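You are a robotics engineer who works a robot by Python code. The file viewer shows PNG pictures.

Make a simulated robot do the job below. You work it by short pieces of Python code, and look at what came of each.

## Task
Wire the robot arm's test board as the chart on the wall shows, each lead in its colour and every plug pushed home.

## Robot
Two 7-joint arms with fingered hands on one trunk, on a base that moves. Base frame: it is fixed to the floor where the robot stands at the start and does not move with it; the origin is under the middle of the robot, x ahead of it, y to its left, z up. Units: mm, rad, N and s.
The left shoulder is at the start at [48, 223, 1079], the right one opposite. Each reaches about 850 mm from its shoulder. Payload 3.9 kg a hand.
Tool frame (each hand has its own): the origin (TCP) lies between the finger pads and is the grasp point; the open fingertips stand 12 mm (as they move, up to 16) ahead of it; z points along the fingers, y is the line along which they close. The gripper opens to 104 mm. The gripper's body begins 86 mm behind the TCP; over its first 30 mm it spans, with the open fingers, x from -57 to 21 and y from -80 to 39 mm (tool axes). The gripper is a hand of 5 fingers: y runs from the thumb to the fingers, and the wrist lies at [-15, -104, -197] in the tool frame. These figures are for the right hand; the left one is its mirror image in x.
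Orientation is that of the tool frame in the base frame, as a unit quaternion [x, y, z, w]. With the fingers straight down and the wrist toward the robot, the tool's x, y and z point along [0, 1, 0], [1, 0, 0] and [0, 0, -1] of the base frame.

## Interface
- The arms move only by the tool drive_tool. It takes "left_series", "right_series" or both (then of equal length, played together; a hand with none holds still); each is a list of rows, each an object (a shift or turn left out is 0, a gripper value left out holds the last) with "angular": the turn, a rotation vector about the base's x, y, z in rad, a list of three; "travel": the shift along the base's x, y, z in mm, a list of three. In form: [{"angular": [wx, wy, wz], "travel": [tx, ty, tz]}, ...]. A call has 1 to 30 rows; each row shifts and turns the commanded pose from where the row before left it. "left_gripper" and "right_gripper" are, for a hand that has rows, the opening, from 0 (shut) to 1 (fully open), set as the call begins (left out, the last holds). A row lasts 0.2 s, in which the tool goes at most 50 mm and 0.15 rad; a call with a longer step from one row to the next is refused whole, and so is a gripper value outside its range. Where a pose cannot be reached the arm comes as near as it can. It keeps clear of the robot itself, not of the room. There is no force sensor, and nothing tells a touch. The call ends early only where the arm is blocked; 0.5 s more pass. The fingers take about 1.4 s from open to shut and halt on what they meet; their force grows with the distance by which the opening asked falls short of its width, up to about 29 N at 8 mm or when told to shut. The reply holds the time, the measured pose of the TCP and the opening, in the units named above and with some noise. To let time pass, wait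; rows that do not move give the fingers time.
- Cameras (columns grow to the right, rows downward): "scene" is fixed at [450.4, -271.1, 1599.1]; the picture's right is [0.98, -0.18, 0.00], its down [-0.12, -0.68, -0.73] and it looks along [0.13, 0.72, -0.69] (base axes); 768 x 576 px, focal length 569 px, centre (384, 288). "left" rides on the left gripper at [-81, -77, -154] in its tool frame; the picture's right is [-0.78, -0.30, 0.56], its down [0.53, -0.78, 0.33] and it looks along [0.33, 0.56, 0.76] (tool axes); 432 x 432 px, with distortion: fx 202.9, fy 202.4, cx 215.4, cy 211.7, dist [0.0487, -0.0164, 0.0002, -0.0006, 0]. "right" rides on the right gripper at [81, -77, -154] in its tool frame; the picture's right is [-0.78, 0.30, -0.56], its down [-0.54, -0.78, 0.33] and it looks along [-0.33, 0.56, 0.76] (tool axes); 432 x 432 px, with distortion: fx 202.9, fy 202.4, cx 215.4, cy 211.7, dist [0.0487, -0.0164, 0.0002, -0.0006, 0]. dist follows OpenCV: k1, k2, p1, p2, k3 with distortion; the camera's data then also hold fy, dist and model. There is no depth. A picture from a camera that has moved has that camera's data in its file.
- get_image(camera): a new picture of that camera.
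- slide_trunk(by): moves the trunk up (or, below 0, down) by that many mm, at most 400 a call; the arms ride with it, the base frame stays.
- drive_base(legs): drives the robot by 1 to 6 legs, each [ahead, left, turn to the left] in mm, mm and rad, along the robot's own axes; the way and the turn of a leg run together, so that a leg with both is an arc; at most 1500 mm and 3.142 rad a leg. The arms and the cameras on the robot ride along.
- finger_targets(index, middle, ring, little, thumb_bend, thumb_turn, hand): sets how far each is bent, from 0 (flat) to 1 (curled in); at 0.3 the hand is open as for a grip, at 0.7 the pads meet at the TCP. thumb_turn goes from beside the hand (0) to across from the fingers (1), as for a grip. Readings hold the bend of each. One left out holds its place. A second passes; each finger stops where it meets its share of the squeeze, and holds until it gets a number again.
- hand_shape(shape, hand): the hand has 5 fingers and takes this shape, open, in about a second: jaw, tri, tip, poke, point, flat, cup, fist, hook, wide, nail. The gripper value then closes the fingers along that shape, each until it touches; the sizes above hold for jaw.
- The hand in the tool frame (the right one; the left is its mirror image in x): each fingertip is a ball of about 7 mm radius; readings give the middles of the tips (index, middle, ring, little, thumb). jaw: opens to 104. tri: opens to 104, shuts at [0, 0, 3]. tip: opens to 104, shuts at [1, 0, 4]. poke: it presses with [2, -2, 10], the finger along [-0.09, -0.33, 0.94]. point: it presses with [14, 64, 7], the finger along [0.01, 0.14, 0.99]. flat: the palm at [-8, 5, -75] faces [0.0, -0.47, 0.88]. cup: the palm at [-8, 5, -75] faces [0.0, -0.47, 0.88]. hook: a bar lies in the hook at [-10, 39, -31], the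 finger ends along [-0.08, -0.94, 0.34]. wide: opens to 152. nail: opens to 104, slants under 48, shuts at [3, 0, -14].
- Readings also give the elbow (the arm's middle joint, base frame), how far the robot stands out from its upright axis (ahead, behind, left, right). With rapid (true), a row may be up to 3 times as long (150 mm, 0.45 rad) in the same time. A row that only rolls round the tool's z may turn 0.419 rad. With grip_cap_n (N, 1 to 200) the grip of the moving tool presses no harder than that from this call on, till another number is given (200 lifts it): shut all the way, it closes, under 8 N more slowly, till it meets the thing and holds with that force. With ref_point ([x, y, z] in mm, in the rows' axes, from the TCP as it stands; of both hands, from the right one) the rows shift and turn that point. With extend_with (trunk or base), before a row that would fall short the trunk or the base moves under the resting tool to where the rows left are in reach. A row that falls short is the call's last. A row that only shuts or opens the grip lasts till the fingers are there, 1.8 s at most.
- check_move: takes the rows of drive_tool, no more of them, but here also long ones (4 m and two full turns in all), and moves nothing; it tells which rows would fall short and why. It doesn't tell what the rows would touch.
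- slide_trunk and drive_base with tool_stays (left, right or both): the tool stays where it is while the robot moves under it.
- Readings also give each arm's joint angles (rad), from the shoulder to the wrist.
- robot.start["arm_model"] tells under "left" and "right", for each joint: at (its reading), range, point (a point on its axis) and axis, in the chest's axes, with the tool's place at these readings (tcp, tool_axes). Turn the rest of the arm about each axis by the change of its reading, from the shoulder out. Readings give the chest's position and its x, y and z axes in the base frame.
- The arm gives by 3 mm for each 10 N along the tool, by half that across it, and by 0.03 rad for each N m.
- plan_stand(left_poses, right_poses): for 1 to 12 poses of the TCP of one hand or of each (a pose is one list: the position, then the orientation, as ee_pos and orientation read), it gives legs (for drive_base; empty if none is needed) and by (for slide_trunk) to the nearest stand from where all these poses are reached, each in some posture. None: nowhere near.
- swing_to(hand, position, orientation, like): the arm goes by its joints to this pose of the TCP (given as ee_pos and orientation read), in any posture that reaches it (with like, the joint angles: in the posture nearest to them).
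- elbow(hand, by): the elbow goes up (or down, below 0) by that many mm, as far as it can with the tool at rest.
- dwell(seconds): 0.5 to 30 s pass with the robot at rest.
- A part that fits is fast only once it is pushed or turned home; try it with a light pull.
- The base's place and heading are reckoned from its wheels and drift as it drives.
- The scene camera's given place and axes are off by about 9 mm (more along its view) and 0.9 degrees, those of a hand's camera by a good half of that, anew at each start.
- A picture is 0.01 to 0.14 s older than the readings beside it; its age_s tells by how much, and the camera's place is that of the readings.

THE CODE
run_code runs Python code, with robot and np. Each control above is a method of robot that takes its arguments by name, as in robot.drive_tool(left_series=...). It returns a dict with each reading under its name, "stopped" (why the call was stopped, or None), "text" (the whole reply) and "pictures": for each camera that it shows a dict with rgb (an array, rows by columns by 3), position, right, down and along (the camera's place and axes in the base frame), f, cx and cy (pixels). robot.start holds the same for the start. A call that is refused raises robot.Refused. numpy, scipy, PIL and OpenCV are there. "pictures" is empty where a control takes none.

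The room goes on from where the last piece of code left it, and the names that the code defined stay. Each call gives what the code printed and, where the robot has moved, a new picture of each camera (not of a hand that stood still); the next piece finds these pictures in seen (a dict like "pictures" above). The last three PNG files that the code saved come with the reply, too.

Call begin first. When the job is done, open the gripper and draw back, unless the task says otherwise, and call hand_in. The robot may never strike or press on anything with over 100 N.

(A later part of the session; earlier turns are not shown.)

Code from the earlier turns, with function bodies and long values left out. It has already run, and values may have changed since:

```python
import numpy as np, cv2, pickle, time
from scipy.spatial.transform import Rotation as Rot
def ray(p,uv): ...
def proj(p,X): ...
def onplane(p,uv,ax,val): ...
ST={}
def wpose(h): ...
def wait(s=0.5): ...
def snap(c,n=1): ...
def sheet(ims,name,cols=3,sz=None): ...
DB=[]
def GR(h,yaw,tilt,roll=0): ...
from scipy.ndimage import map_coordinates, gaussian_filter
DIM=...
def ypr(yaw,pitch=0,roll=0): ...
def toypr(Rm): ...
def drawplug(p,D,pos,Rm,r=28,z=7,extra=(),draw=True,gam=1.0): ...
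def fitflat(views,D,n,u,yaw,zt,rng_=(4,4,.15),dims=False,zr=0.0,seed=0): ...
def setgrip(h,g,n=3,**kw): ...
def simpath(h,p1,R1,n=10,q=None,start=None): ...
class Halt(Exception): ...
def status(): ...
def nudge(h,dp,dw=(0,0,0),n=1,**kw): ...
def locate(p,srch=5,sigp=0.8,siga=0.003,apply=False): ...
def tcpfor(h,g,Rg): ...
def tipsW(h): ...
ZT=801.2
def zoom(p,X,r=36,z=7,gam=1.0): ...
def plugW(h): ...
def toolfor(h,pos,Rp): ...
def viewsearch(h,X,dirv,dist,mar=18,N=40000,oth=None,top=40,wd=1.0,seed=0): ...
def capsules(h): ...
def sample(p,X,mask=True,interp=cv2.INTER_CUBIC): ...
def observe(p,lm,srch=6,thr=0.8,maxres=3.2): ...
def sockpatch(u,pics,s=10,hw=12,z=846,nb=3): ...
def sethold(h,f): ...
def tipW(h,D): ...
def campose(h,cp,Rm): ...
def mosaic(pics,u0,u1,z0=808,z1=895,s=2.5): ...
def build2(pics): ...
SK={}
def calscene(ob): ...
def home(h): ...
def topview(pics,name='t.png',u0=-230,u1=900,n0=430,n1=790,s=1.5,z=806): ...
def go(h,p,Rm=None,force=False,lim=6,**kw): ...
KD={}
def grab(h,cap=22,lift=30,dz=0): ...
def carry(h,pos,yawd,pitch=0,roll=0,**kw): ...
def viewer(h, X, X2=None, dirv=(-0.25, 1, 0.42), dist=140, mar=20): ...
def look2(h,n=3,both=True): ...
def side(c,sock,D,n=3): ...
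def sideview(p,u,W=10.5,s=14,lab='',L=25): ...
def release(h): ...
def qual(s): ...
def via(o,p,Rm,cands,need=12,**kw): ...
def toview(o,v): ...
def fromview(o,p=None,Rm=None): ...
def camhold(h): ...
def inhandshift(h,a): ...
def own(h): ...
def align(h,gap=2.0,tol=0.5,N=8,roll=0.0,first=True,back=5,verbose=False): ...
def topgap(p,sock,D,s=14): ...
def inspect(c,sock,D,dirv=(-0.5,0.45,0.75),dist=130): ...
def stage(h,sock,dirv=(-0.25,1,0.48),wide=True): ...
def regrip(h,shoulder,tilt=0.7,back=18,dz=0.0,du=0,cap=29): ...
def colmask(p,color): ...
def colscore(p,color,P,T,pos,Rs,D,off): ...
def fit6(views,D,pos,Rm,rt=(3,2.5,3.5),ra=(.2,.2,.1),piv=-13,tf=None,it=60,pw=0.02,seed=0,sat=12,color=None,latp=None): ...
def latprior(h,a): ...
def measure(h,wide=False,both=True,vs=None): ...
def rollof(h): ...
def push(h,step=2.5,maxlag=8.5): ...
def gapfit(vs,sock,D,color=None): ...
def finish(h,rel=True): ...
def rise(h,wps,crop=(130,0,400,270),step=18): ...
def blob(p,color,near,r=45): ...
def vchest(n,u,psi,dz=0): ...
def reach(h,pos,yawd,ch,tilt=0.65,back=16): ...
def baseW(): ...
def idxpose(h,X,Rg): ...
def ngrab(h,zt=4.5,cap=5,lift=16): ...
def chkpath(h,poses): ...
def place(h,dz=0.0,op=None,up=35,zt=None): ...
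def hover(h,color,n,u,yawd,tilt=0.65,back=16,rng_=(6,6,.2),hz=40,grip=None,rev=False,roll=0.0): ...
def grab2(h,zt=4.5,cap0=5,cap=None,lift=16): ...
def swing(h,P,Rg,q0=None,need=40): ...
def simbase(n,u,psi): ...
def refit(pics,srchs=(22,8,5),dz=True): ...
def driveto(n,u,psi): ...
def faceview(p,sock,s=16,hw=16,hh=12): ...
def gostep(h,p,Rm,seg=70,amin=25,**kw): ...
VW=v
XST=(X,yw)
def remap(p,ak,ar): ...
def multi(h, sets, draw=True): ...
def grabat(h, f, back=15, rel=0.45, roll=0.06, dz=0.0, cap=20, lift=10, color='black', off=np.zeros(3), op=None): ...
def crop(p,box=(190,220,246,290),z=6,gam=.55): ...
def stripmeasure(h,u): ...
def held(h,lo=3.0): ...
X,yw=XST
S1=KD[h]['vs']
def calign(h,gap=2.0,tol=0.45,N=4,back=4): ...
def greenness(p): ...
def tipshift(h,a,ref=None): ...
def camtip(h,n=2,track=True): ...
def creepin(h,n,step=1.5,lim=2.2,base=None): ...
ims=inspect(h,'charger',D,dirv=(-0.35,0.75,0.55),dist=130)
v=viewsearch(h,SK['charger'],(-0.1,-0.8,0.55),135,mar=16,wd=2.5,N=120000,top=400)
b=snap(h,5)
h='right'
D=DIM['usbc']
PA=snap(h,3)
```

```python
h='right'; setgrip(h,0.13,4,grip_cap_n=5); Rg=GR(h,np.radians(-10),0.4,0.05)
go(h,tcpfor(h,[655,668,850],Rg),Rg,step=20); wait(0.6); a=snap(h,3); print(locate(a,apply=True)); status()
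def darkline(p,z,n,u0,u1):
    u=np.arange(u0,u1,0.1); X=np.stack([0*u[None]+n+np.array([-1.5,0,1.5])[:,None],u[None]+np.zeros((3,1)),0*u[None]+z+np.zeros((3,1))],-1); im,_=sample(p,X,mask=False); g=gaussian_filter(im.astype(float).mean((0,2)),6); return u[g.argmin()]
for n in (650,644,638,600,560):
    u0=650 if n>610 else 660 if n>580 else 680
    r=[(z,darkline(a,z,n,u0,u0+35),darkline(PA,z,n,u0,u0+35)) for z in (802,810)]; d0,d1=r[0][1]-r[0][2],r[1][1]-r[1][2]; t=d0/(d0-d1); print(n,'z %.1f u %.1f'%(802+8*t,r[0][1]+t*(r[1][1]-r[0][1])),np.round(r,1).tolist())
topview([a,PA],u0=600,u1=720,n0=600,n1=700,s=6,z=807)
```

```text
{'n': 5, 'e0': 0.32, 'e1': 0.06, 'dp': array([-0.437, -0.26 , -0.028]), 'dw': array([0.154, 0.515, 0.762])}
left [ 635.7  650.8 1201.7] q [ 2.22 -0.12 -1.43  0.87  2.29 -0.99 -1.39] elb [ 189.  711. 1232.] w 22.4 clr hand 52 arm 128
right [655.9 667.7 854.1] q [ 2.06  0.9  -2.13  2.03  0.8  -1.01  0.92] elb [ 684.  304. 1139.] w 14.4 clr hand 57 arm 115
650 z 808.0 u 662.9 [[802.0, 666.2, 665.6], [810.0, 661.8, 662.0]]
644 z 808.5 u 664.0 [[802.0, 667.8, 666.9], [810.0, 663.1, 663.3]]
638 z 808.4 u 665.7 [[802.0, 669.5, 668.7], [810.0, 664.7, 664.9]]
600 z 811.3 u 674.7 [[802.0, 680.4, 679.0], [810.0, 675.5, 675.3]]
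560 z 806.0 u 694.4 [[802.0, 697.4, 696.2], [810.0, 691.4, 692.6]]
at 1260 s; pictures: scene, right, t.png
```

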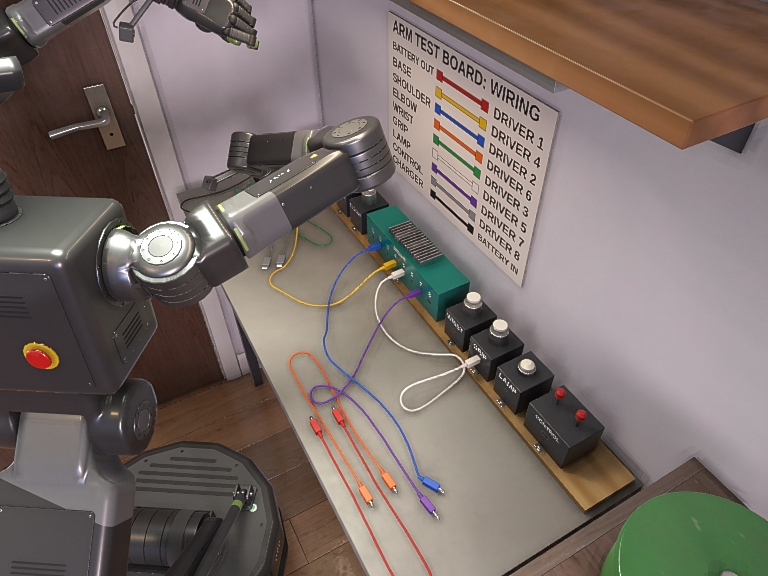

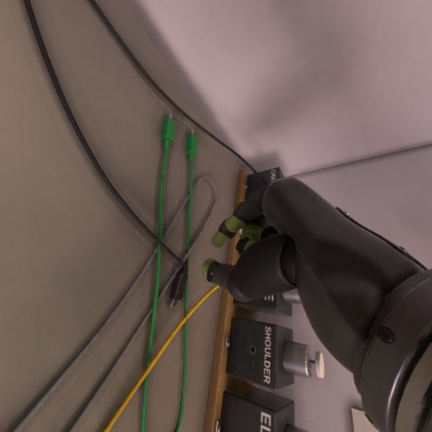

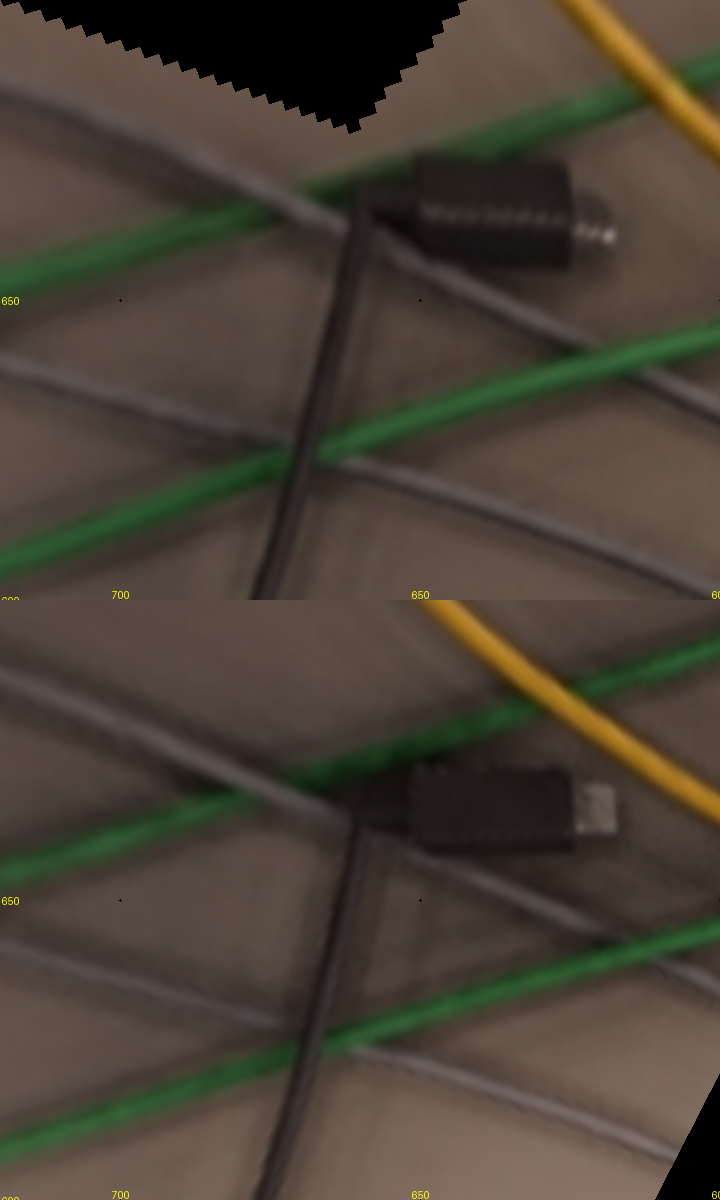

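```python
h='right'; Rg=GR(h,np.radians(-12),0.35,0.05); g=np.array([644.3,664.3,807.0]); setgrip(h,0.11,4,grip_cap_n=4)
go(h,tcpfor(h,g+[0,0,14],Rg),Rg,step=8,lim=0); t=tipsW(h).mean(0); e=g-t; nudge(h,[e[0]*.7,e[1]*.7,e[2]+3],n=3); nudge(h,[0,0,-3.5],n=2); print(tipsW(h).round(1))
setgrip(h,0.0,9,grip_cap_n=4); print(ST[h+'_width'],tipsW(h).round(1),ST[h+'_fingertips']); a=snap(h,2); ims=[zoom(a,g,r=36,z=7,gam=.6)]
nudge(h,[0,0,26],n=5); wait(0.5); print(ST[h+'_width'],ST[h+'_fingertips']); a=snap(h,2); ims.append(zoom(a,tipsW(h).mean(0),r=50,z=5,gam=.6)); sheet(ims,'g.png')
```

```text
[[645.5 678.8 807.7]
 [640.9 652.3 808.3]]
0.0 [[645.3 668.9 806.3]
 [646.2 656.6 809.1]] [[1.6, 5.6, 5.9], [-8.8, -2.9, -55.5], [-25.3, -6.5, -61.9], [-36.3, -7.0, -68.4], [-2.7, -6.1, 3.9]]
0.0 [[2.4, 4.9, 4.6], [-8.9, -2.9, -54.2], [-24.9, -5.6, -60.8], [-37.6, -6.5, -67.4], [-2.1, -7.1, 5.1]]
at 1268 s; pictures: scene, right, g.png
```

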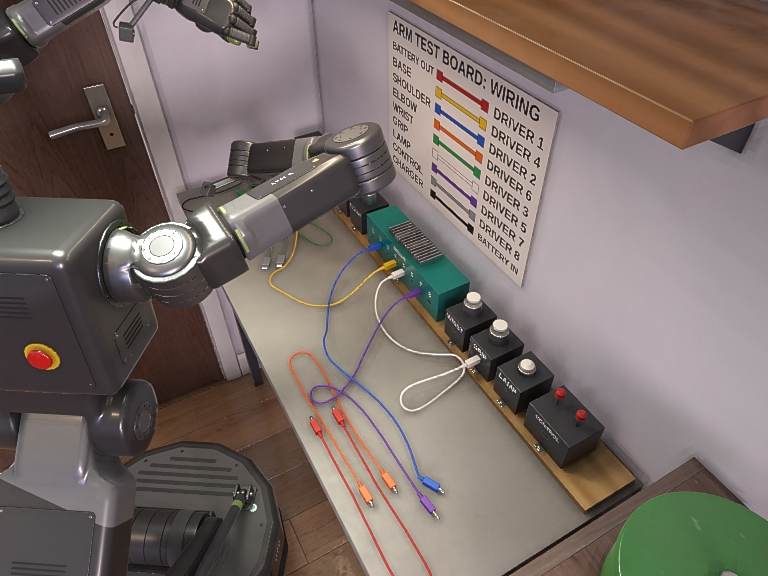

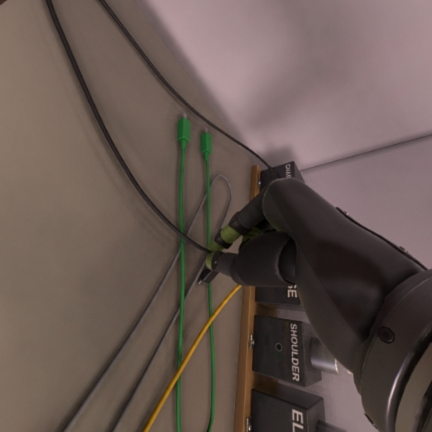

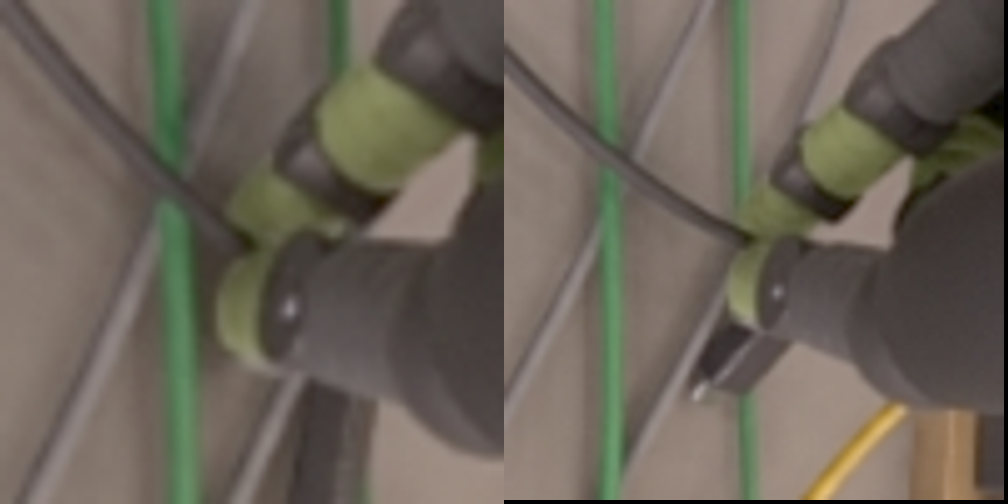

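```python
h='right'; Rg=GR(h,0,0.55,0.05)
nudge(h,[0,0,28],n=5); go(h,tcpfor(h,[712,572,862],Rg),Rg,step=10); wait(1.5); print(ST[h+'_fingertips']); a=snap(h,3); print(locate(a,apply=True)); c=tipsW(h).mean(0); print(c)
b=snap('left',3); locate(b,apply=True); s=snap('scene',2)
sheet([zoom(a,c+[15,0,-18],r=50,z=6,gam=.6),zoom(b,c+[15,0,-18],r=25,z=12,gam=.6),zoom(s,c+[15,0,-18],r=25,z=12,gam=.7)],'g.png')
```

```text
[[2.4, 4.9, 4.6], [-8.9, -2.9, -54.2], [-24.9, -5.6, -60.8], [-37.6, -6.5, -67.4], [-2.1, -7.1, 5.1]]
{'n': 4, 'e0': 0.41, 'e1': 0.03, 'dp': array([ 0.418, -0.085,  0.146]), 'dw': array([-1.496, -0.421,  0.907])}
[711.916 572.766 862.015]
at 1274 s; pictures: scene, right, g.png
```

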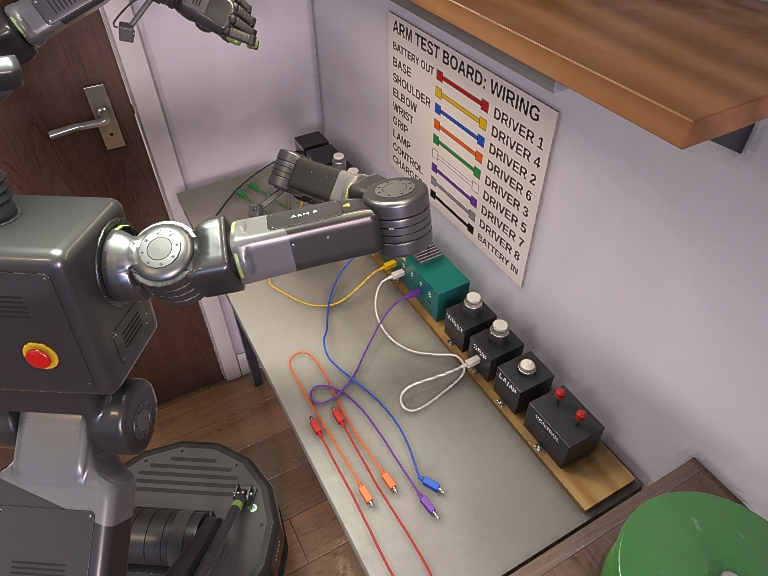

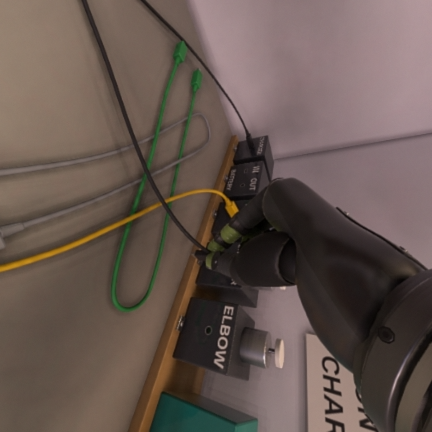

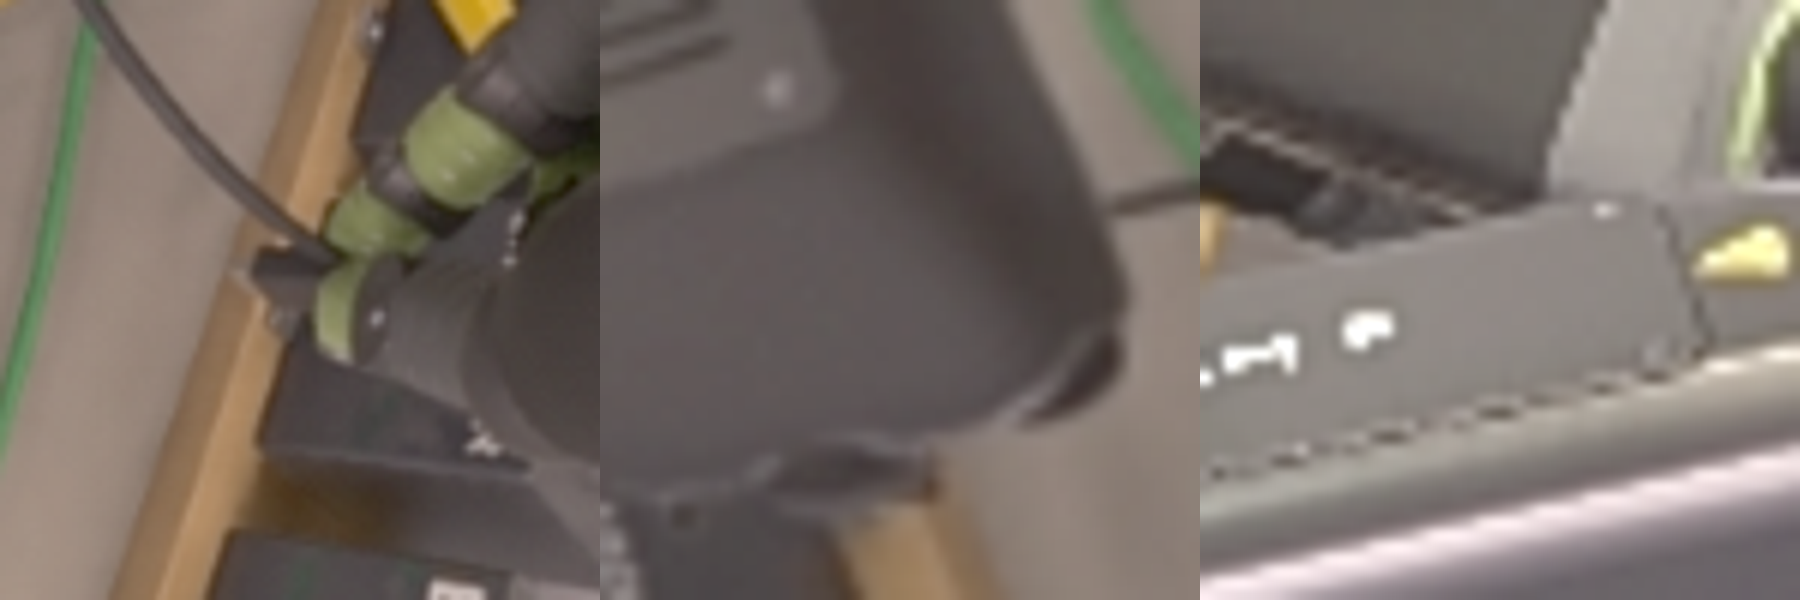

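```python
uv0=proj(a,c+[15,0,-18]).astype(int); tipuv=uv0-50+np.array([236,273])/6-0.5; print(tipuv)
o,v=ray(a,tipuv)
for u in (562,567,572,577,582): X=onplane(a,tipuv,1,u); print(X.round(1),'dist from joint',np.linalg.norm(X-(c+[19,0,0])).round(1))
```

```text
[191.833 254.   ]
[694.3 562.  850.8] dist from joint 39.8
[704.4 567.  843.5] dist from joint 32.9
[714.5 572.  836.2] dist from joint 30.6
[724.5 577.  828.9] dist from joint 34.0
[734.6 582.  821.6] dist from joint 41.6
at 1274 s; pictures: none, as the robot has not moved
```

```python
h='right'; Rg=wpose(h)[1]; offj=np.array([733,580,862])-c
def jgo(J,**kw): go(h,tcpfor(h,np.array(J)-offj,Rg),Rg,lim=-2,**kw)
jgo([765,572,861],step=8); wait(1.0); a=snap(h,2); ims=[zoom(a,[760,572,825],r=50,z=5,gam=.6)]
for ph in (88,70,50,30,10):
    jgo([767-38.5*np.cos(np.radians(ph)),572,815+38.5*np.sin(np.radians(ph))],step=5)
    if ph in (50,10): a=snap(h,1); ims.append(zoom(a,[755,572,820],r=50,z=5,gam=.6))
print(tipsW(h).round(1)); sheet(ims,'g.png')
```

```text
[[708.1 571.5 823.1]
 [710.3 559.2 824.8]]
at 1282 s; pictures: scene, right, g.png
```

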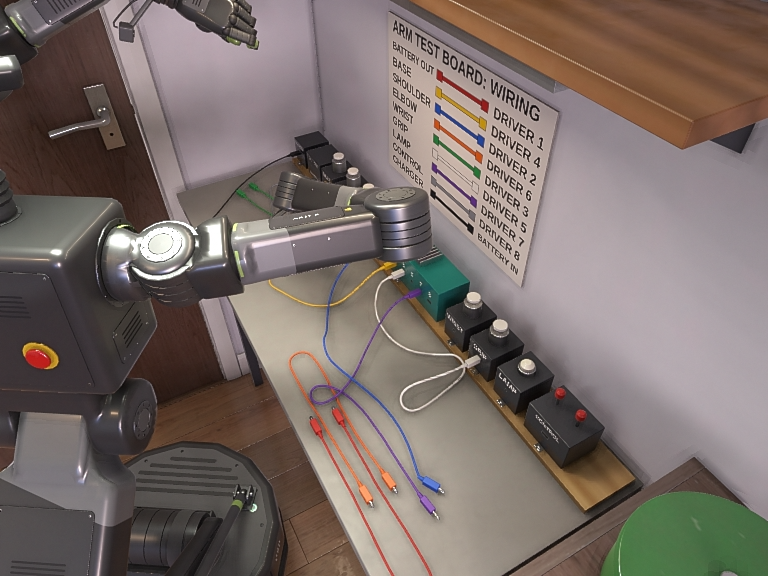

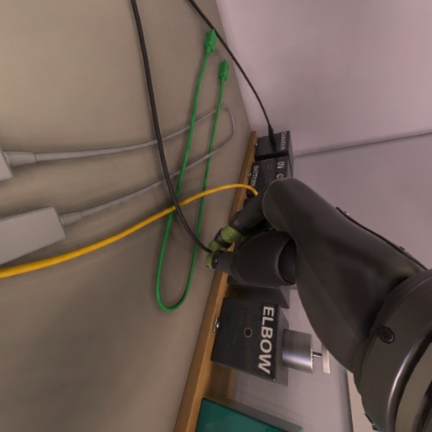

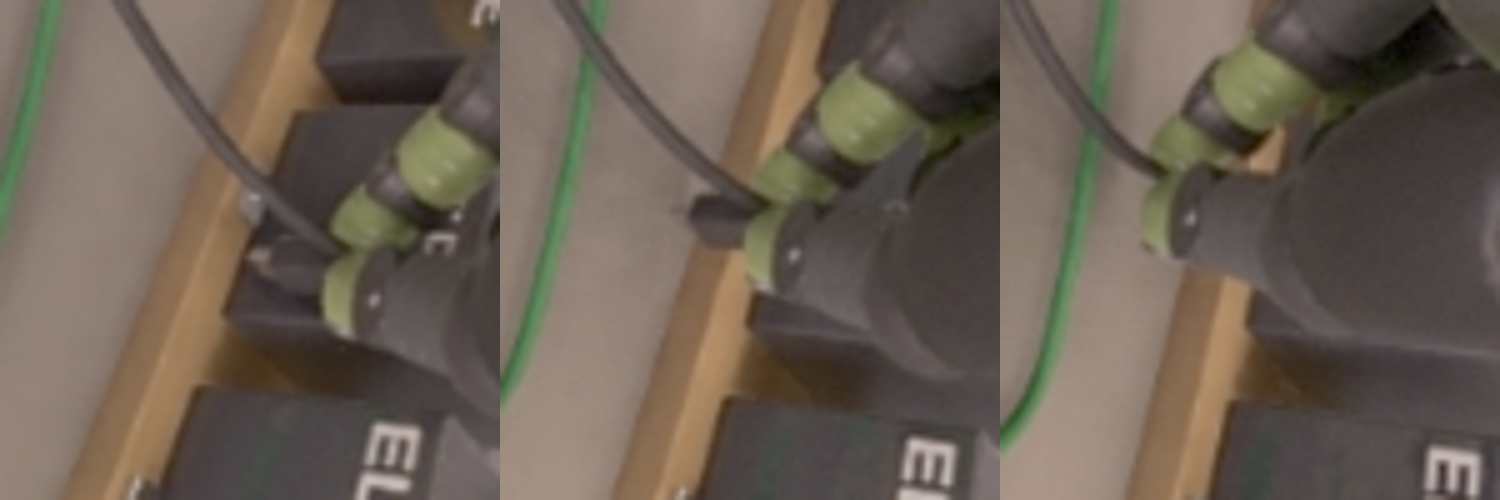

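```python
h='right'
nudge(h,[-5,0,-9],n=3); setgrip(h,0.16,6); nudge(h,[0,0,30],n=4); Rg=GR(h,np.radians(-18),0.6,0.03); go(h,tcpfor(h,[712,612,855],Rg),Rg,step=12); wait(0.6); a2=snap(h,3); a2['caps']=capsules(h); print(locate(a2,apply=True))
Rg=GR(h,np.radians(5),0.35,0.03); go(h,tcpfor(h,[715,575,865],Rg),Rg,step=12); wait(0.6); a1=snap(h,3); a1['caps']=capsules(h); print(locate(a1,apply=True))
topview([a1,a2],u0=500,u1=640,n0=680,n1=780,s=6,z=805)
```

```text
{'n': 14, 'e0': 0.65, 'e1': 0.05, 'dp': array([-0.706, -0.96 , -0.267]), 'dw': array([-0.397,  0.412,  2.014])}
{'n': 3, 'e0': 0.45, 'e1': 0.06, 'dp': array([ 0.175,  0.278, -0.22 ]), 'dw': array([-0.222, -0.134,  0.536])}
at 1290 s; pictures: scene, right, t.png
```

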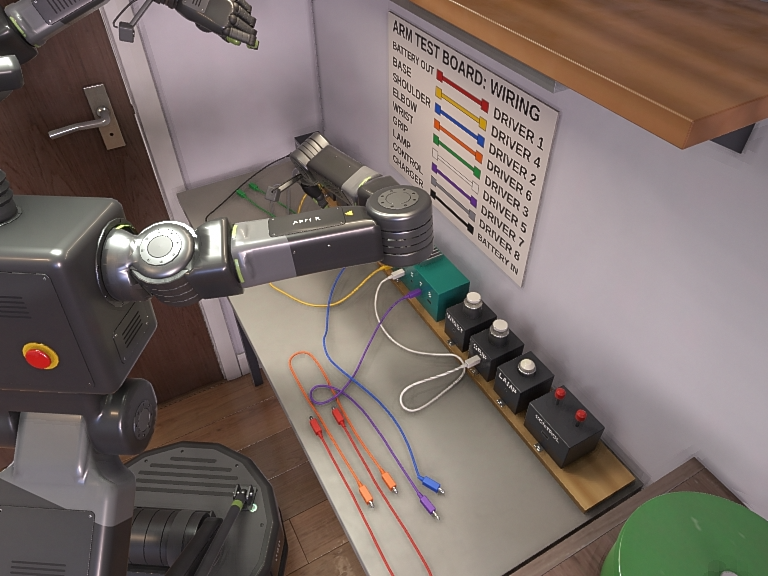

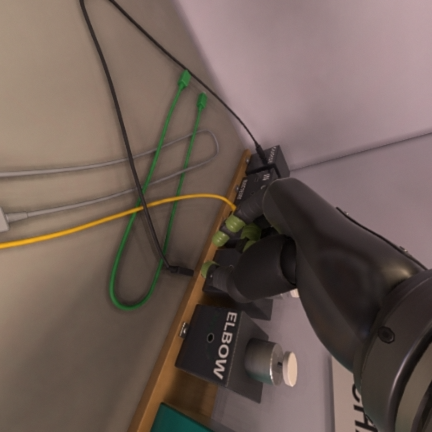

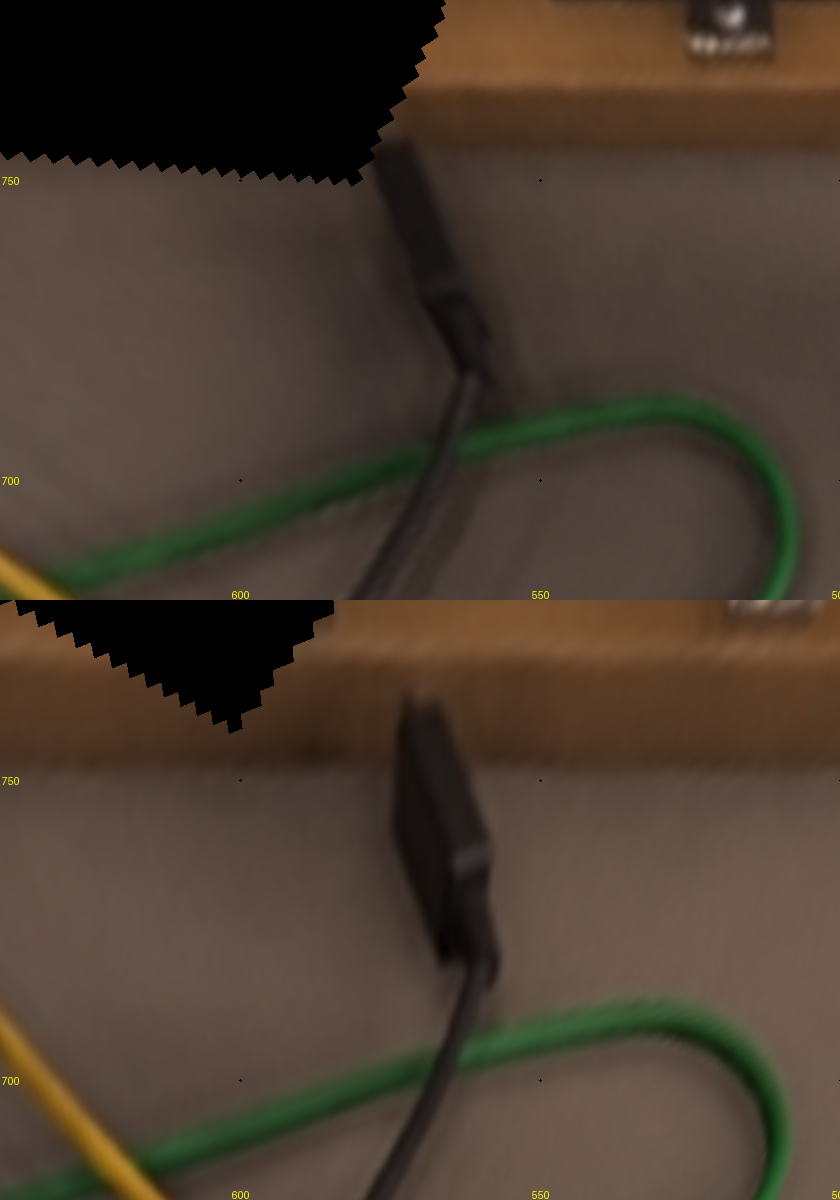

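```python
h='right'; De=DIM['usbc_e']
f=fitflat([a1,a2],De,750,574,np.radians(20),ZT,(5,5,.2)); print(f['pos'].round(1),np.degrees(f['yaw']).round(1),f['score'])
ims=[drawplug(a1,De,f['pos'],f['R'],r=30,z=7,gam=.7)]
KD[h]=dict(D=De,f=f,tilt=0.48,back=14,color='black',rev=False,roll=0.03); setgrip(h,0.16,3)
ims+=grab2(h,zt=7.5,cap0=6,cap=8,lift=18)
Rp=ypr(0,0.33)@Rot.from_rotvec([-0.62,0,0]).as_matrix()
T=toolfor(h,[745,565,830],Rp); print(simpath(h,*T)); go(h,*T,step=8,astep=0.08,lim=0); T=toolfor(h,[755,565,823],Rp); print(simpath(h,*T)); go(h,*T,step=5,lim=-2); wait(0.6)
a=snap(h,3); a['caps']=capsules(h); print(locate(a,apply=True)); f=fit6([a],De,*plugW(h),rt=(3,2,3),ra=(.2,.2,.15),piv=-13,latp=latprior(h,a),pw=0.01); print(f['pos'].round(1),np.degrees(toypr(f['R'])).round(1),f['score'],plugW(h)[0].round(1),tipsW(h).round(1))
ims.append(drawplug(a,De,f['pos'],f['R'],r=30,z=7,gam=.7,extra=[[758,u,814] for u in (545,555,565,575,585)])); sheet(ims,'g.png',4); status()
```

```text
[747.6 571.1 807.6] 20.0 0.3089310016483383
z [[810.0, 809.5], [810.1, 810.7]] tips [[729.0, 581.0, 810.1], [740.6, 550.8, 810.7]] want [734.5 566.3 807.6]
closed 2.4 [[731.1, 573.6, 809.8], [738.6, 555.4, 809.7]]
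lifted 4.5 [2.1, 8.1, 4.1] [-1.1, -11.0, 2.8]
{'hand': 7, 'tips': 17, 'arm': 110, 'pair': 145, 'err': 0.0, 'q': array([ 1.938,  0.849, -2.131,  1.91 ,  0.897, -1.433,  0.328])}
{'hand': 0, 'tips': 10, 'arm': 116, 'pair': 150, 'err': 0.0, 'q': array([ 1.944,  0.856, -2.162,  1.889,  0.889, -1.395,  0.322])}
{'n': 15, 'e0': 0.39, 'e1': 0.07, 'dp': array([-0.356, -0.87 , -0.084]), 'dw': array([ 0.325, -0.863,  1.779])}
[755.8 564.6 822. ] [ -1.6  16.2 -39.5] 0.324 [756.2 564.4 823.5] [[743.  573.2 813.7]
 [740.4 558.6 825.4]]
left [ 636.9  650.9 1201.7] q [ 2.21 -0.11 -1.45  0.88  2.31 -0.98 -1.4 ] elb [ 191.  715. 1235.] w 22.4 clr hand 52 arm 127
right [740.2 569.  821.6] q [ 1.94  0.86 -2.15  1.88  0.9  -1.4   0.32] elb [ 684.  322. 1121.] w 4.0 clr hand 2 arm 116
at 1303 s; pictures: scene, right
```

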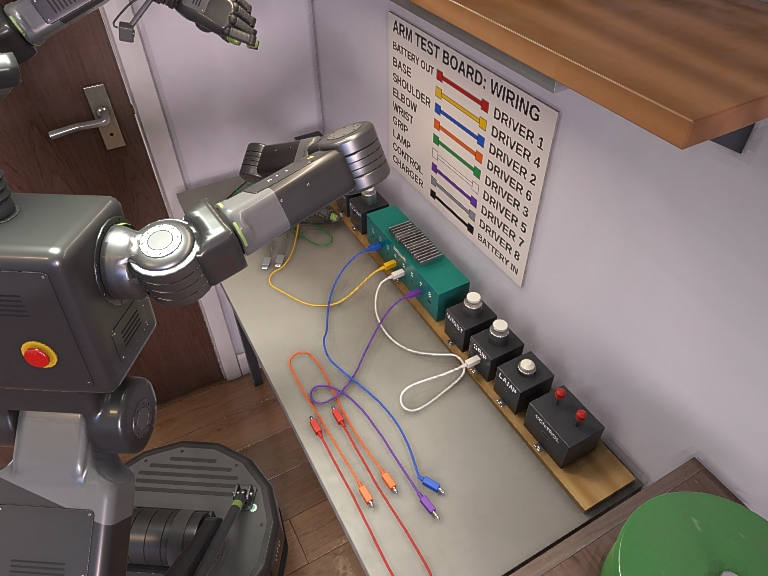

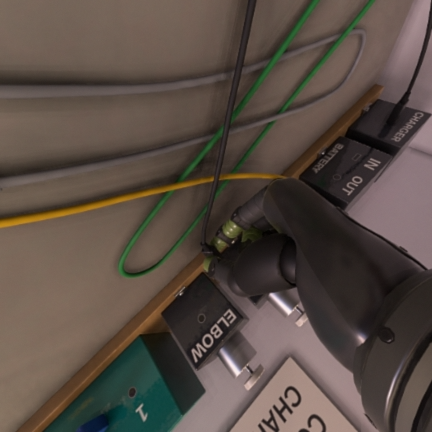

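```python
h='right'
nudge(h,[2.0,0,-3.8],n=3); print(tipsW(h).round(1)); setgrip(h,0.2,8); nudge(h,[-8,6,22],n=4)
FB,ims=stripmeasure(h,568); sheet(ims,'g.png')
```

```text
[[742.4 573.6 810.1]
 [739.8 559.  821.8]]
{'n': 2, 'e0': 0.86, 'e1': 0.06, 'dp': array([ 0.03 , -0.388,  0.081]), 'dw': array([-0.976, -0.162, -1.02 ])} {'n': 14, 'e0': 0.28, 'e1': 0.08, 'dp': array([ 0.033, -0.95 , -0.552]), 'dw': array([ 0.684, -1.014,  2.884])}
[755.1 562.6 817.2] [-7.  26.5  2.5] 0.249
[755.  562.7 817.4] [-6.8 27.   3.1] 0.248
at 1312 s; pictures: scene, right, g.png
```

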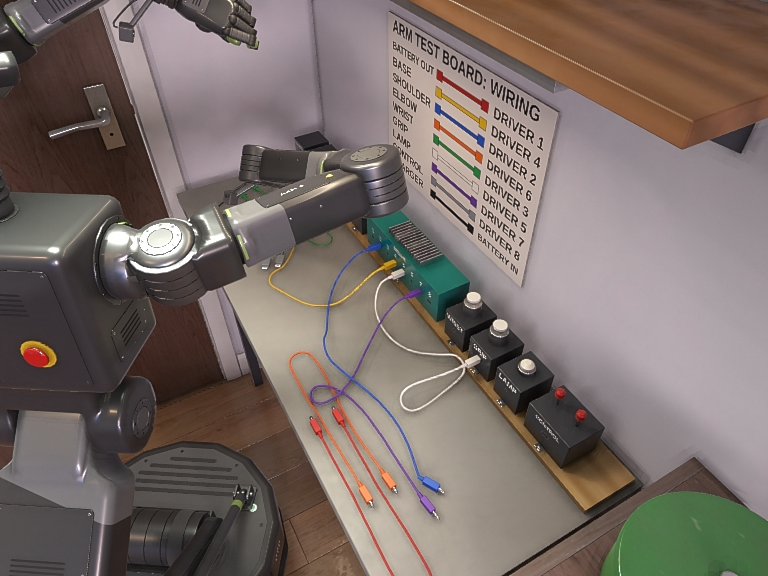

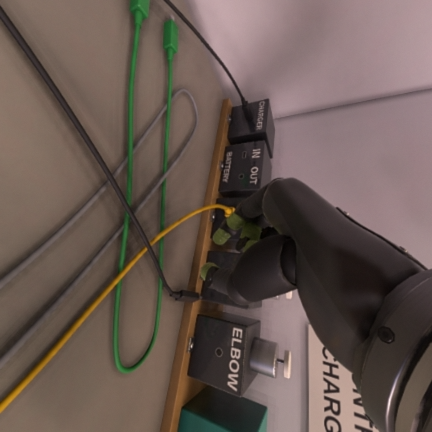

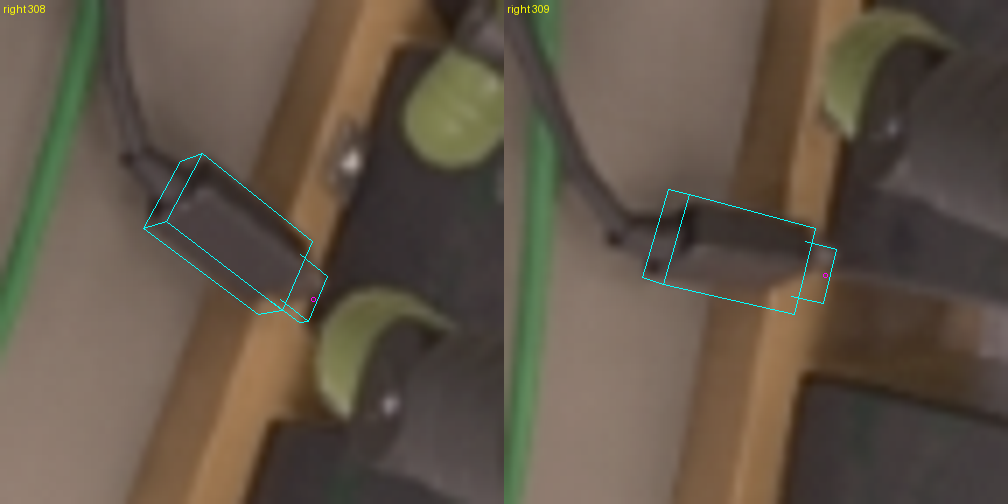

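```python
a1,a2=DB[-2],DB[-1]; De=DIM['usbc_e']; out=[]
for r0 in (0.0,-0.35,-0.7,-1.05):
    f=fit6([a1,a2],De,[756,565,817],ypr(-0.05,0.25,r0),rt=(4,4,3),ra=(.3,.2,.2),piv=-10,pw=0.005); print(f['pos'].round(1),np.degrees(toypr(f['R'])).round(1),f['score']); out.append(f)
f=max(out,key=lambda f:f['score']); sheet([drawplug(p,De,f['pos'],f['R'],r=30,z=8,gam=.6,draw=d) for p in (a1,a2) for d in (True,False)],'g.png',4)
```

```text
[755.5 563.6 815.5] [ -3.8  18.8 -22.9] 0.335
[755.5 563.5 815.4] [ -3.8  17.8 -25.2] 0.349
[755.7 563.6 815.3] [ -3.   18.1 -28.3] 0.347
[755.3 563.2 815.3] [ -3.5  16.9 -36.8] 0.314
at 1312 s; pictures: g.png
```

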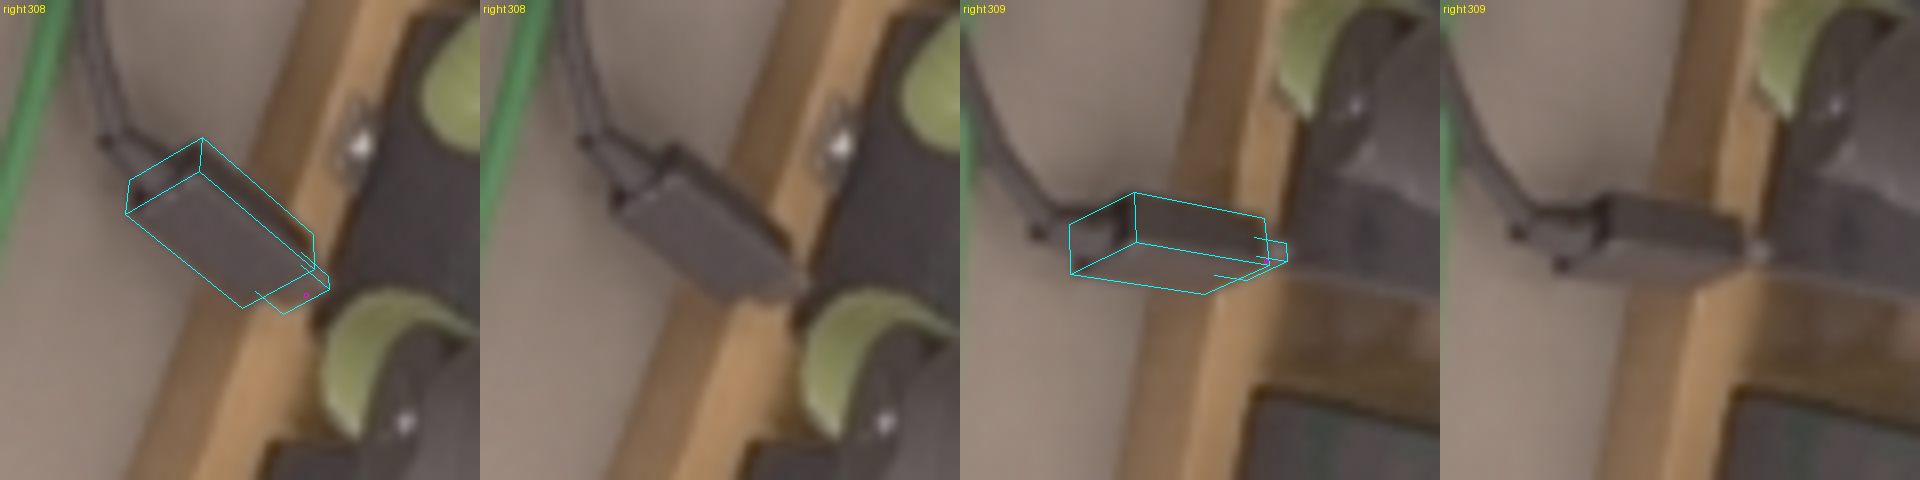

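```python
h='right'; setgrip(h,0.0,7,grip_cap_n=3); Rg=GR(h,0,0.6,0.05)
go(h,tcpfor(h,[738,545,845],Rg),Rg,step=12,lim=0); go(h,tcpfor(h,[740,543,821.5],Rg),Rg,step=8,lim=0); print(tipsW(h).round(1)); t=tipsW(h)[0]; nudge(h,[0,0,821-t[2]]) 
nudge(h,[0,20,0],n=6); print(tipsW(h).round(1)); a=snap(h,2); ims=[zoom(a,[748,565,814],r=30,z=7,gam=.6)]
nudge(h,[0,5,-1],n=2); a=snap(h,2); ims+=[zoom(a,[748,565,814],r=30,z=7,gam=.6)]; nudge(h,[-4,0,24],n=4); setgrip(h,0.2,6)
FB,i2=stripmeasure(h,568); sheet(ims+i2,'g.png',4,sz=440)
```

```text
[[740.  547.7 820.9]
 [740.9 536.2 821.9]]
[[739.9 568.  820.4]
 [740.9 556.5 821.4]]
{'n': 2, 'e0': 1.22, 'e1': 0.04, 'dp': array([-0.327,  0.269, -0.438]), 'dw': array([-0.075,  1.745,  1.023])} {'n': 13, 'e0': 0.4, 'e1': 0.09, 'dp': array([ 0.106, -0.924,  0.151]), 'dw': array([-0.604, -1.392,  3.428])}
[756.2 569.6 814.5] [-4.7 21.6  1.7] 0.317
[756.1 569.6 814.5] [-4.6 21.6  1.2] 0.317
at 1327 s; pictures: scene, g.png
```

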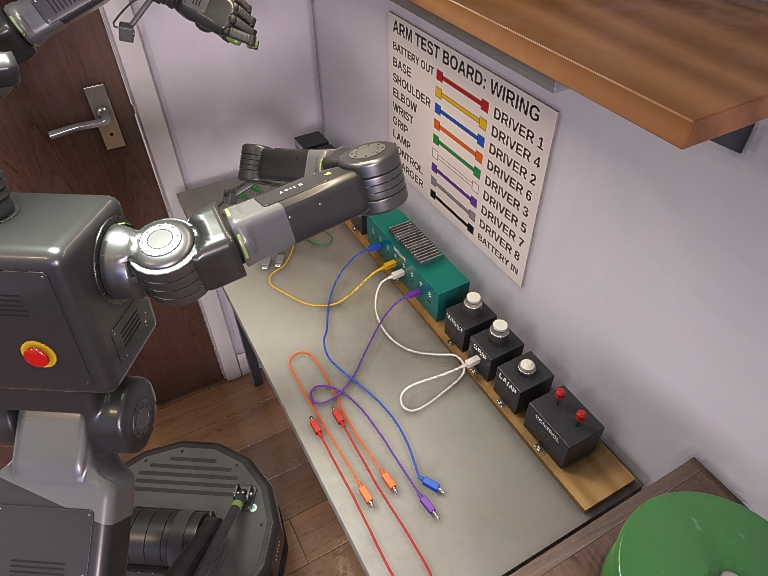

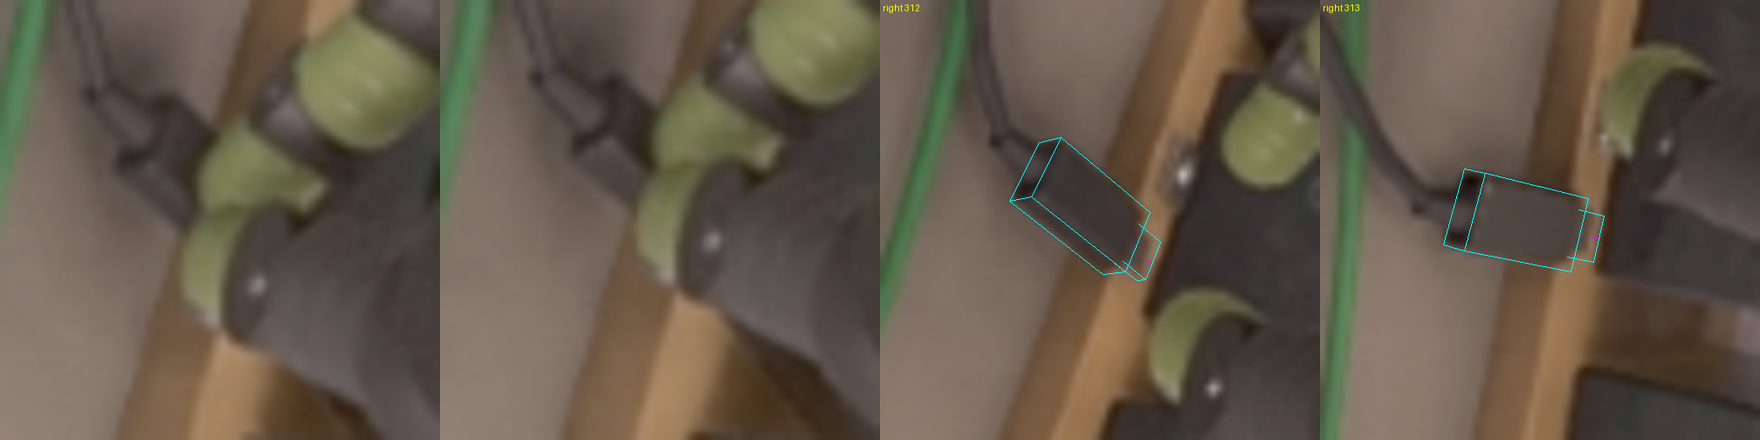

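```python
h='right'; D=DIM['usbc']; Rg=GR(h,0,0.7,0.03); go(h,tcpfor(h,[730,565,848],Rg),Rg,step=10)
gostep('left',VW['p'],VW['R'],step=20)
FB['R']=ypr(np.radians(-4.7),np.radians(19.5),0)
ims=grabat(h,FB,back=14.5,rel=0.44,roll=0.05,dz=-0.8,cap=7,lift=8,off=np.array([-0.1,-0.4,-0.2]))
carry(h,[730,565,824],0,0.1,step=6,lim=0); print(held(h,6))
X,yw=XST; carry(h,[680,570,880],20,step=14); print(held(h,6)); carry(h,X,yw,step=14); print(held(h))
ims=measure(h,wide=True); camhold(h); S1=KD[h]['vs']; P1=plugW(h)
carry(h,[680,570,880],20,step=16); carry(h,[715,562,828],0,0.0,step=12); print(held(h))
sheet(ims+[drawplug(p,D,*P1,r=40,z=7,gam=.65,draw=False) for p in S1],'g.png',2)
```

```text
left clear [96, 95, 66, 58]
tips [[745.7, 587.5, 808.9], [742.8, 552.4, 808.4]] want [742.9 571.1 809.1]
closed 4.7 [[745.0, 581.0, 806.9], [743.7, 556.1, 807.9]] in plug [-13.6  -2.4  -2.9]
lifted 5.3 [1.9, 9.8, 5.0] [-0.6, -14.1, 2.9]
Traceback (most recent call last):
  File "code182", line 5, in <module>
    carry(h,[730,565,824],0,0.1,step=6,lim=0); print(held(h,6))
                                                     ~~~~^^^^^
  File "code155", line 5, in held
    if ST[h+'_width']<lo: raise Halt('lost')
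                          ^^^^^^^^^^^^^^^^^^
Halt: lost
at 1344 s; pictures: scene, right, left
```

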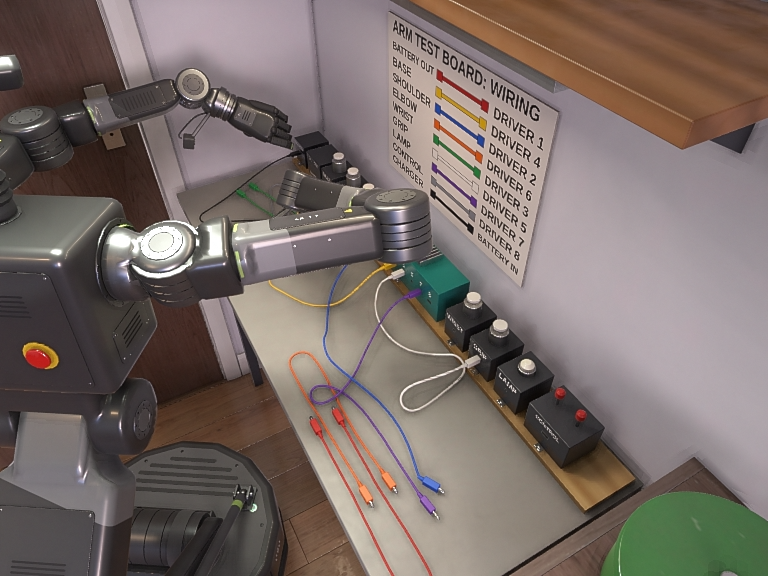

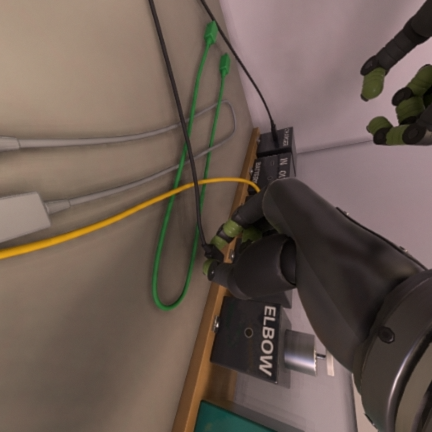

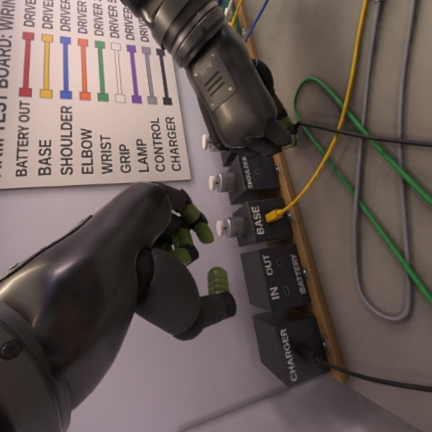

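```python
a=snap('right',3); print(ST['right_width'],ST['right_fingertips'][0],ST['right_fingertips'][4]); a['caps']=capsules('right')
f=fit6([a],D,*plugW('right'),rt=(3,2,3),ra=(.3,.25,.15),piv=-14,latp=latprior('right',a),pw=0.01); print(np.degrees(toypr(f['R'])).round(1),f['score'],(f['R'].T@(latprior('right',a)[0]-f['pos'])).round(1))
sheet([crop(DB[269]),crop(DB[258]),crop(DB[-3]),crop(a),drawplug(a,D,f['pos'],f['R'],r=24,z=7,gam=.6)],'g.png',5)
```

```text
5.3 [1.9, 9.8, 5.0] [-0.6, -14.1, 2.9]
[ 4.2  1.4 -1.6] 0.416 [-13.7   0.1  -1.3]
at 1344 s; pictures: g.png
```

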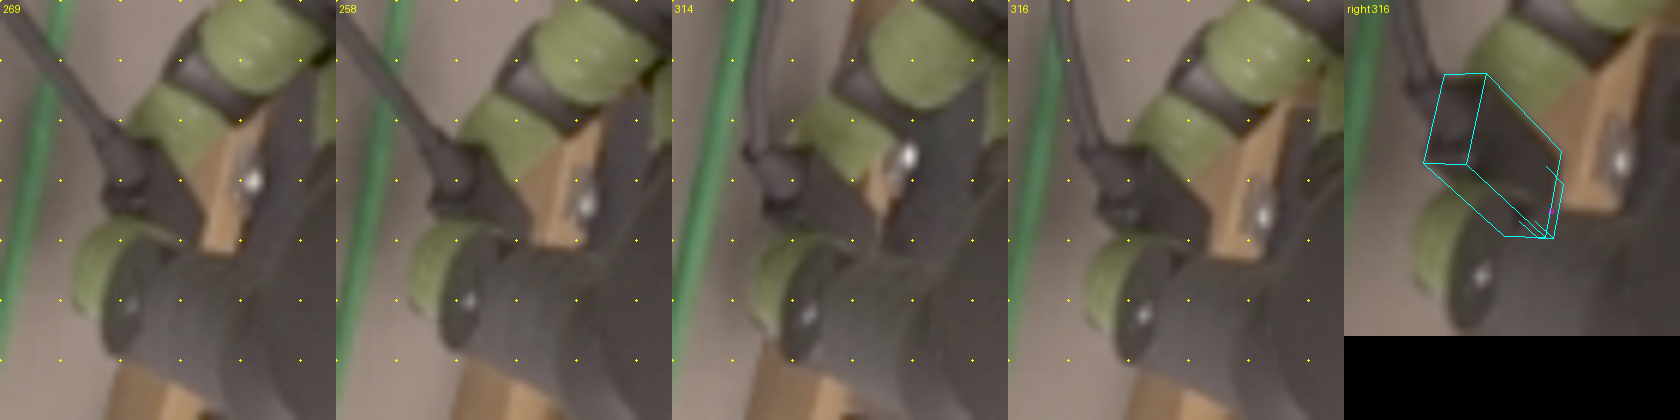

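```python
def held(h,lo=17.0):
    t=np.array(ST[h+'_fingertips']); d=t[0]-t[4]
    if np.linalg.norm(d)<lo or abs(d[0])>9: raise Halt('grip %s'%t[[0,4]].tolist())
    return t[0].tolist(),t[4].tolist()
h='right'; sethold(h,f)
X,yw=XST; carry(h,[680,570,880],20,step=14); print(held(h)); carry(h,X,yw,step=14); print(held(h))
ims=measure(h,wide=True); camhold(h); S1=KD[h]['vs']; P1=plugW(h)
carry(h,[680,570,880],20,step=16); carry(h,[715,562,828],0,0.0,step=12); print(held(h))
sheet(ims+[drawplug(p,D,*P1,r=40,z=7,gam=.65,draw=False) for p in S1],'g.png',2)
```

```text
([1.9, 9.8, 5.0], [-0.6, -14.1, 2.9])
([1.9, 9.8, 5.0], [-0.6, -14.1, 2.9])
right loc (6, 0.58, 0.04); left loc (36, 0.27, 0.06); tip [615.9 626.3 959.2] ypr [49.4 -1.3 -1.1] score 0.445 moved [ 0.3  0.8 -1.8] tilt 0.29 pinch in plug [-15.2   0.2  -0.9]
([1.9, 9.8, 5.0], [-0.6, -14.1, 2.9])
at 1352 s; pictures: scene, right, g.png
```

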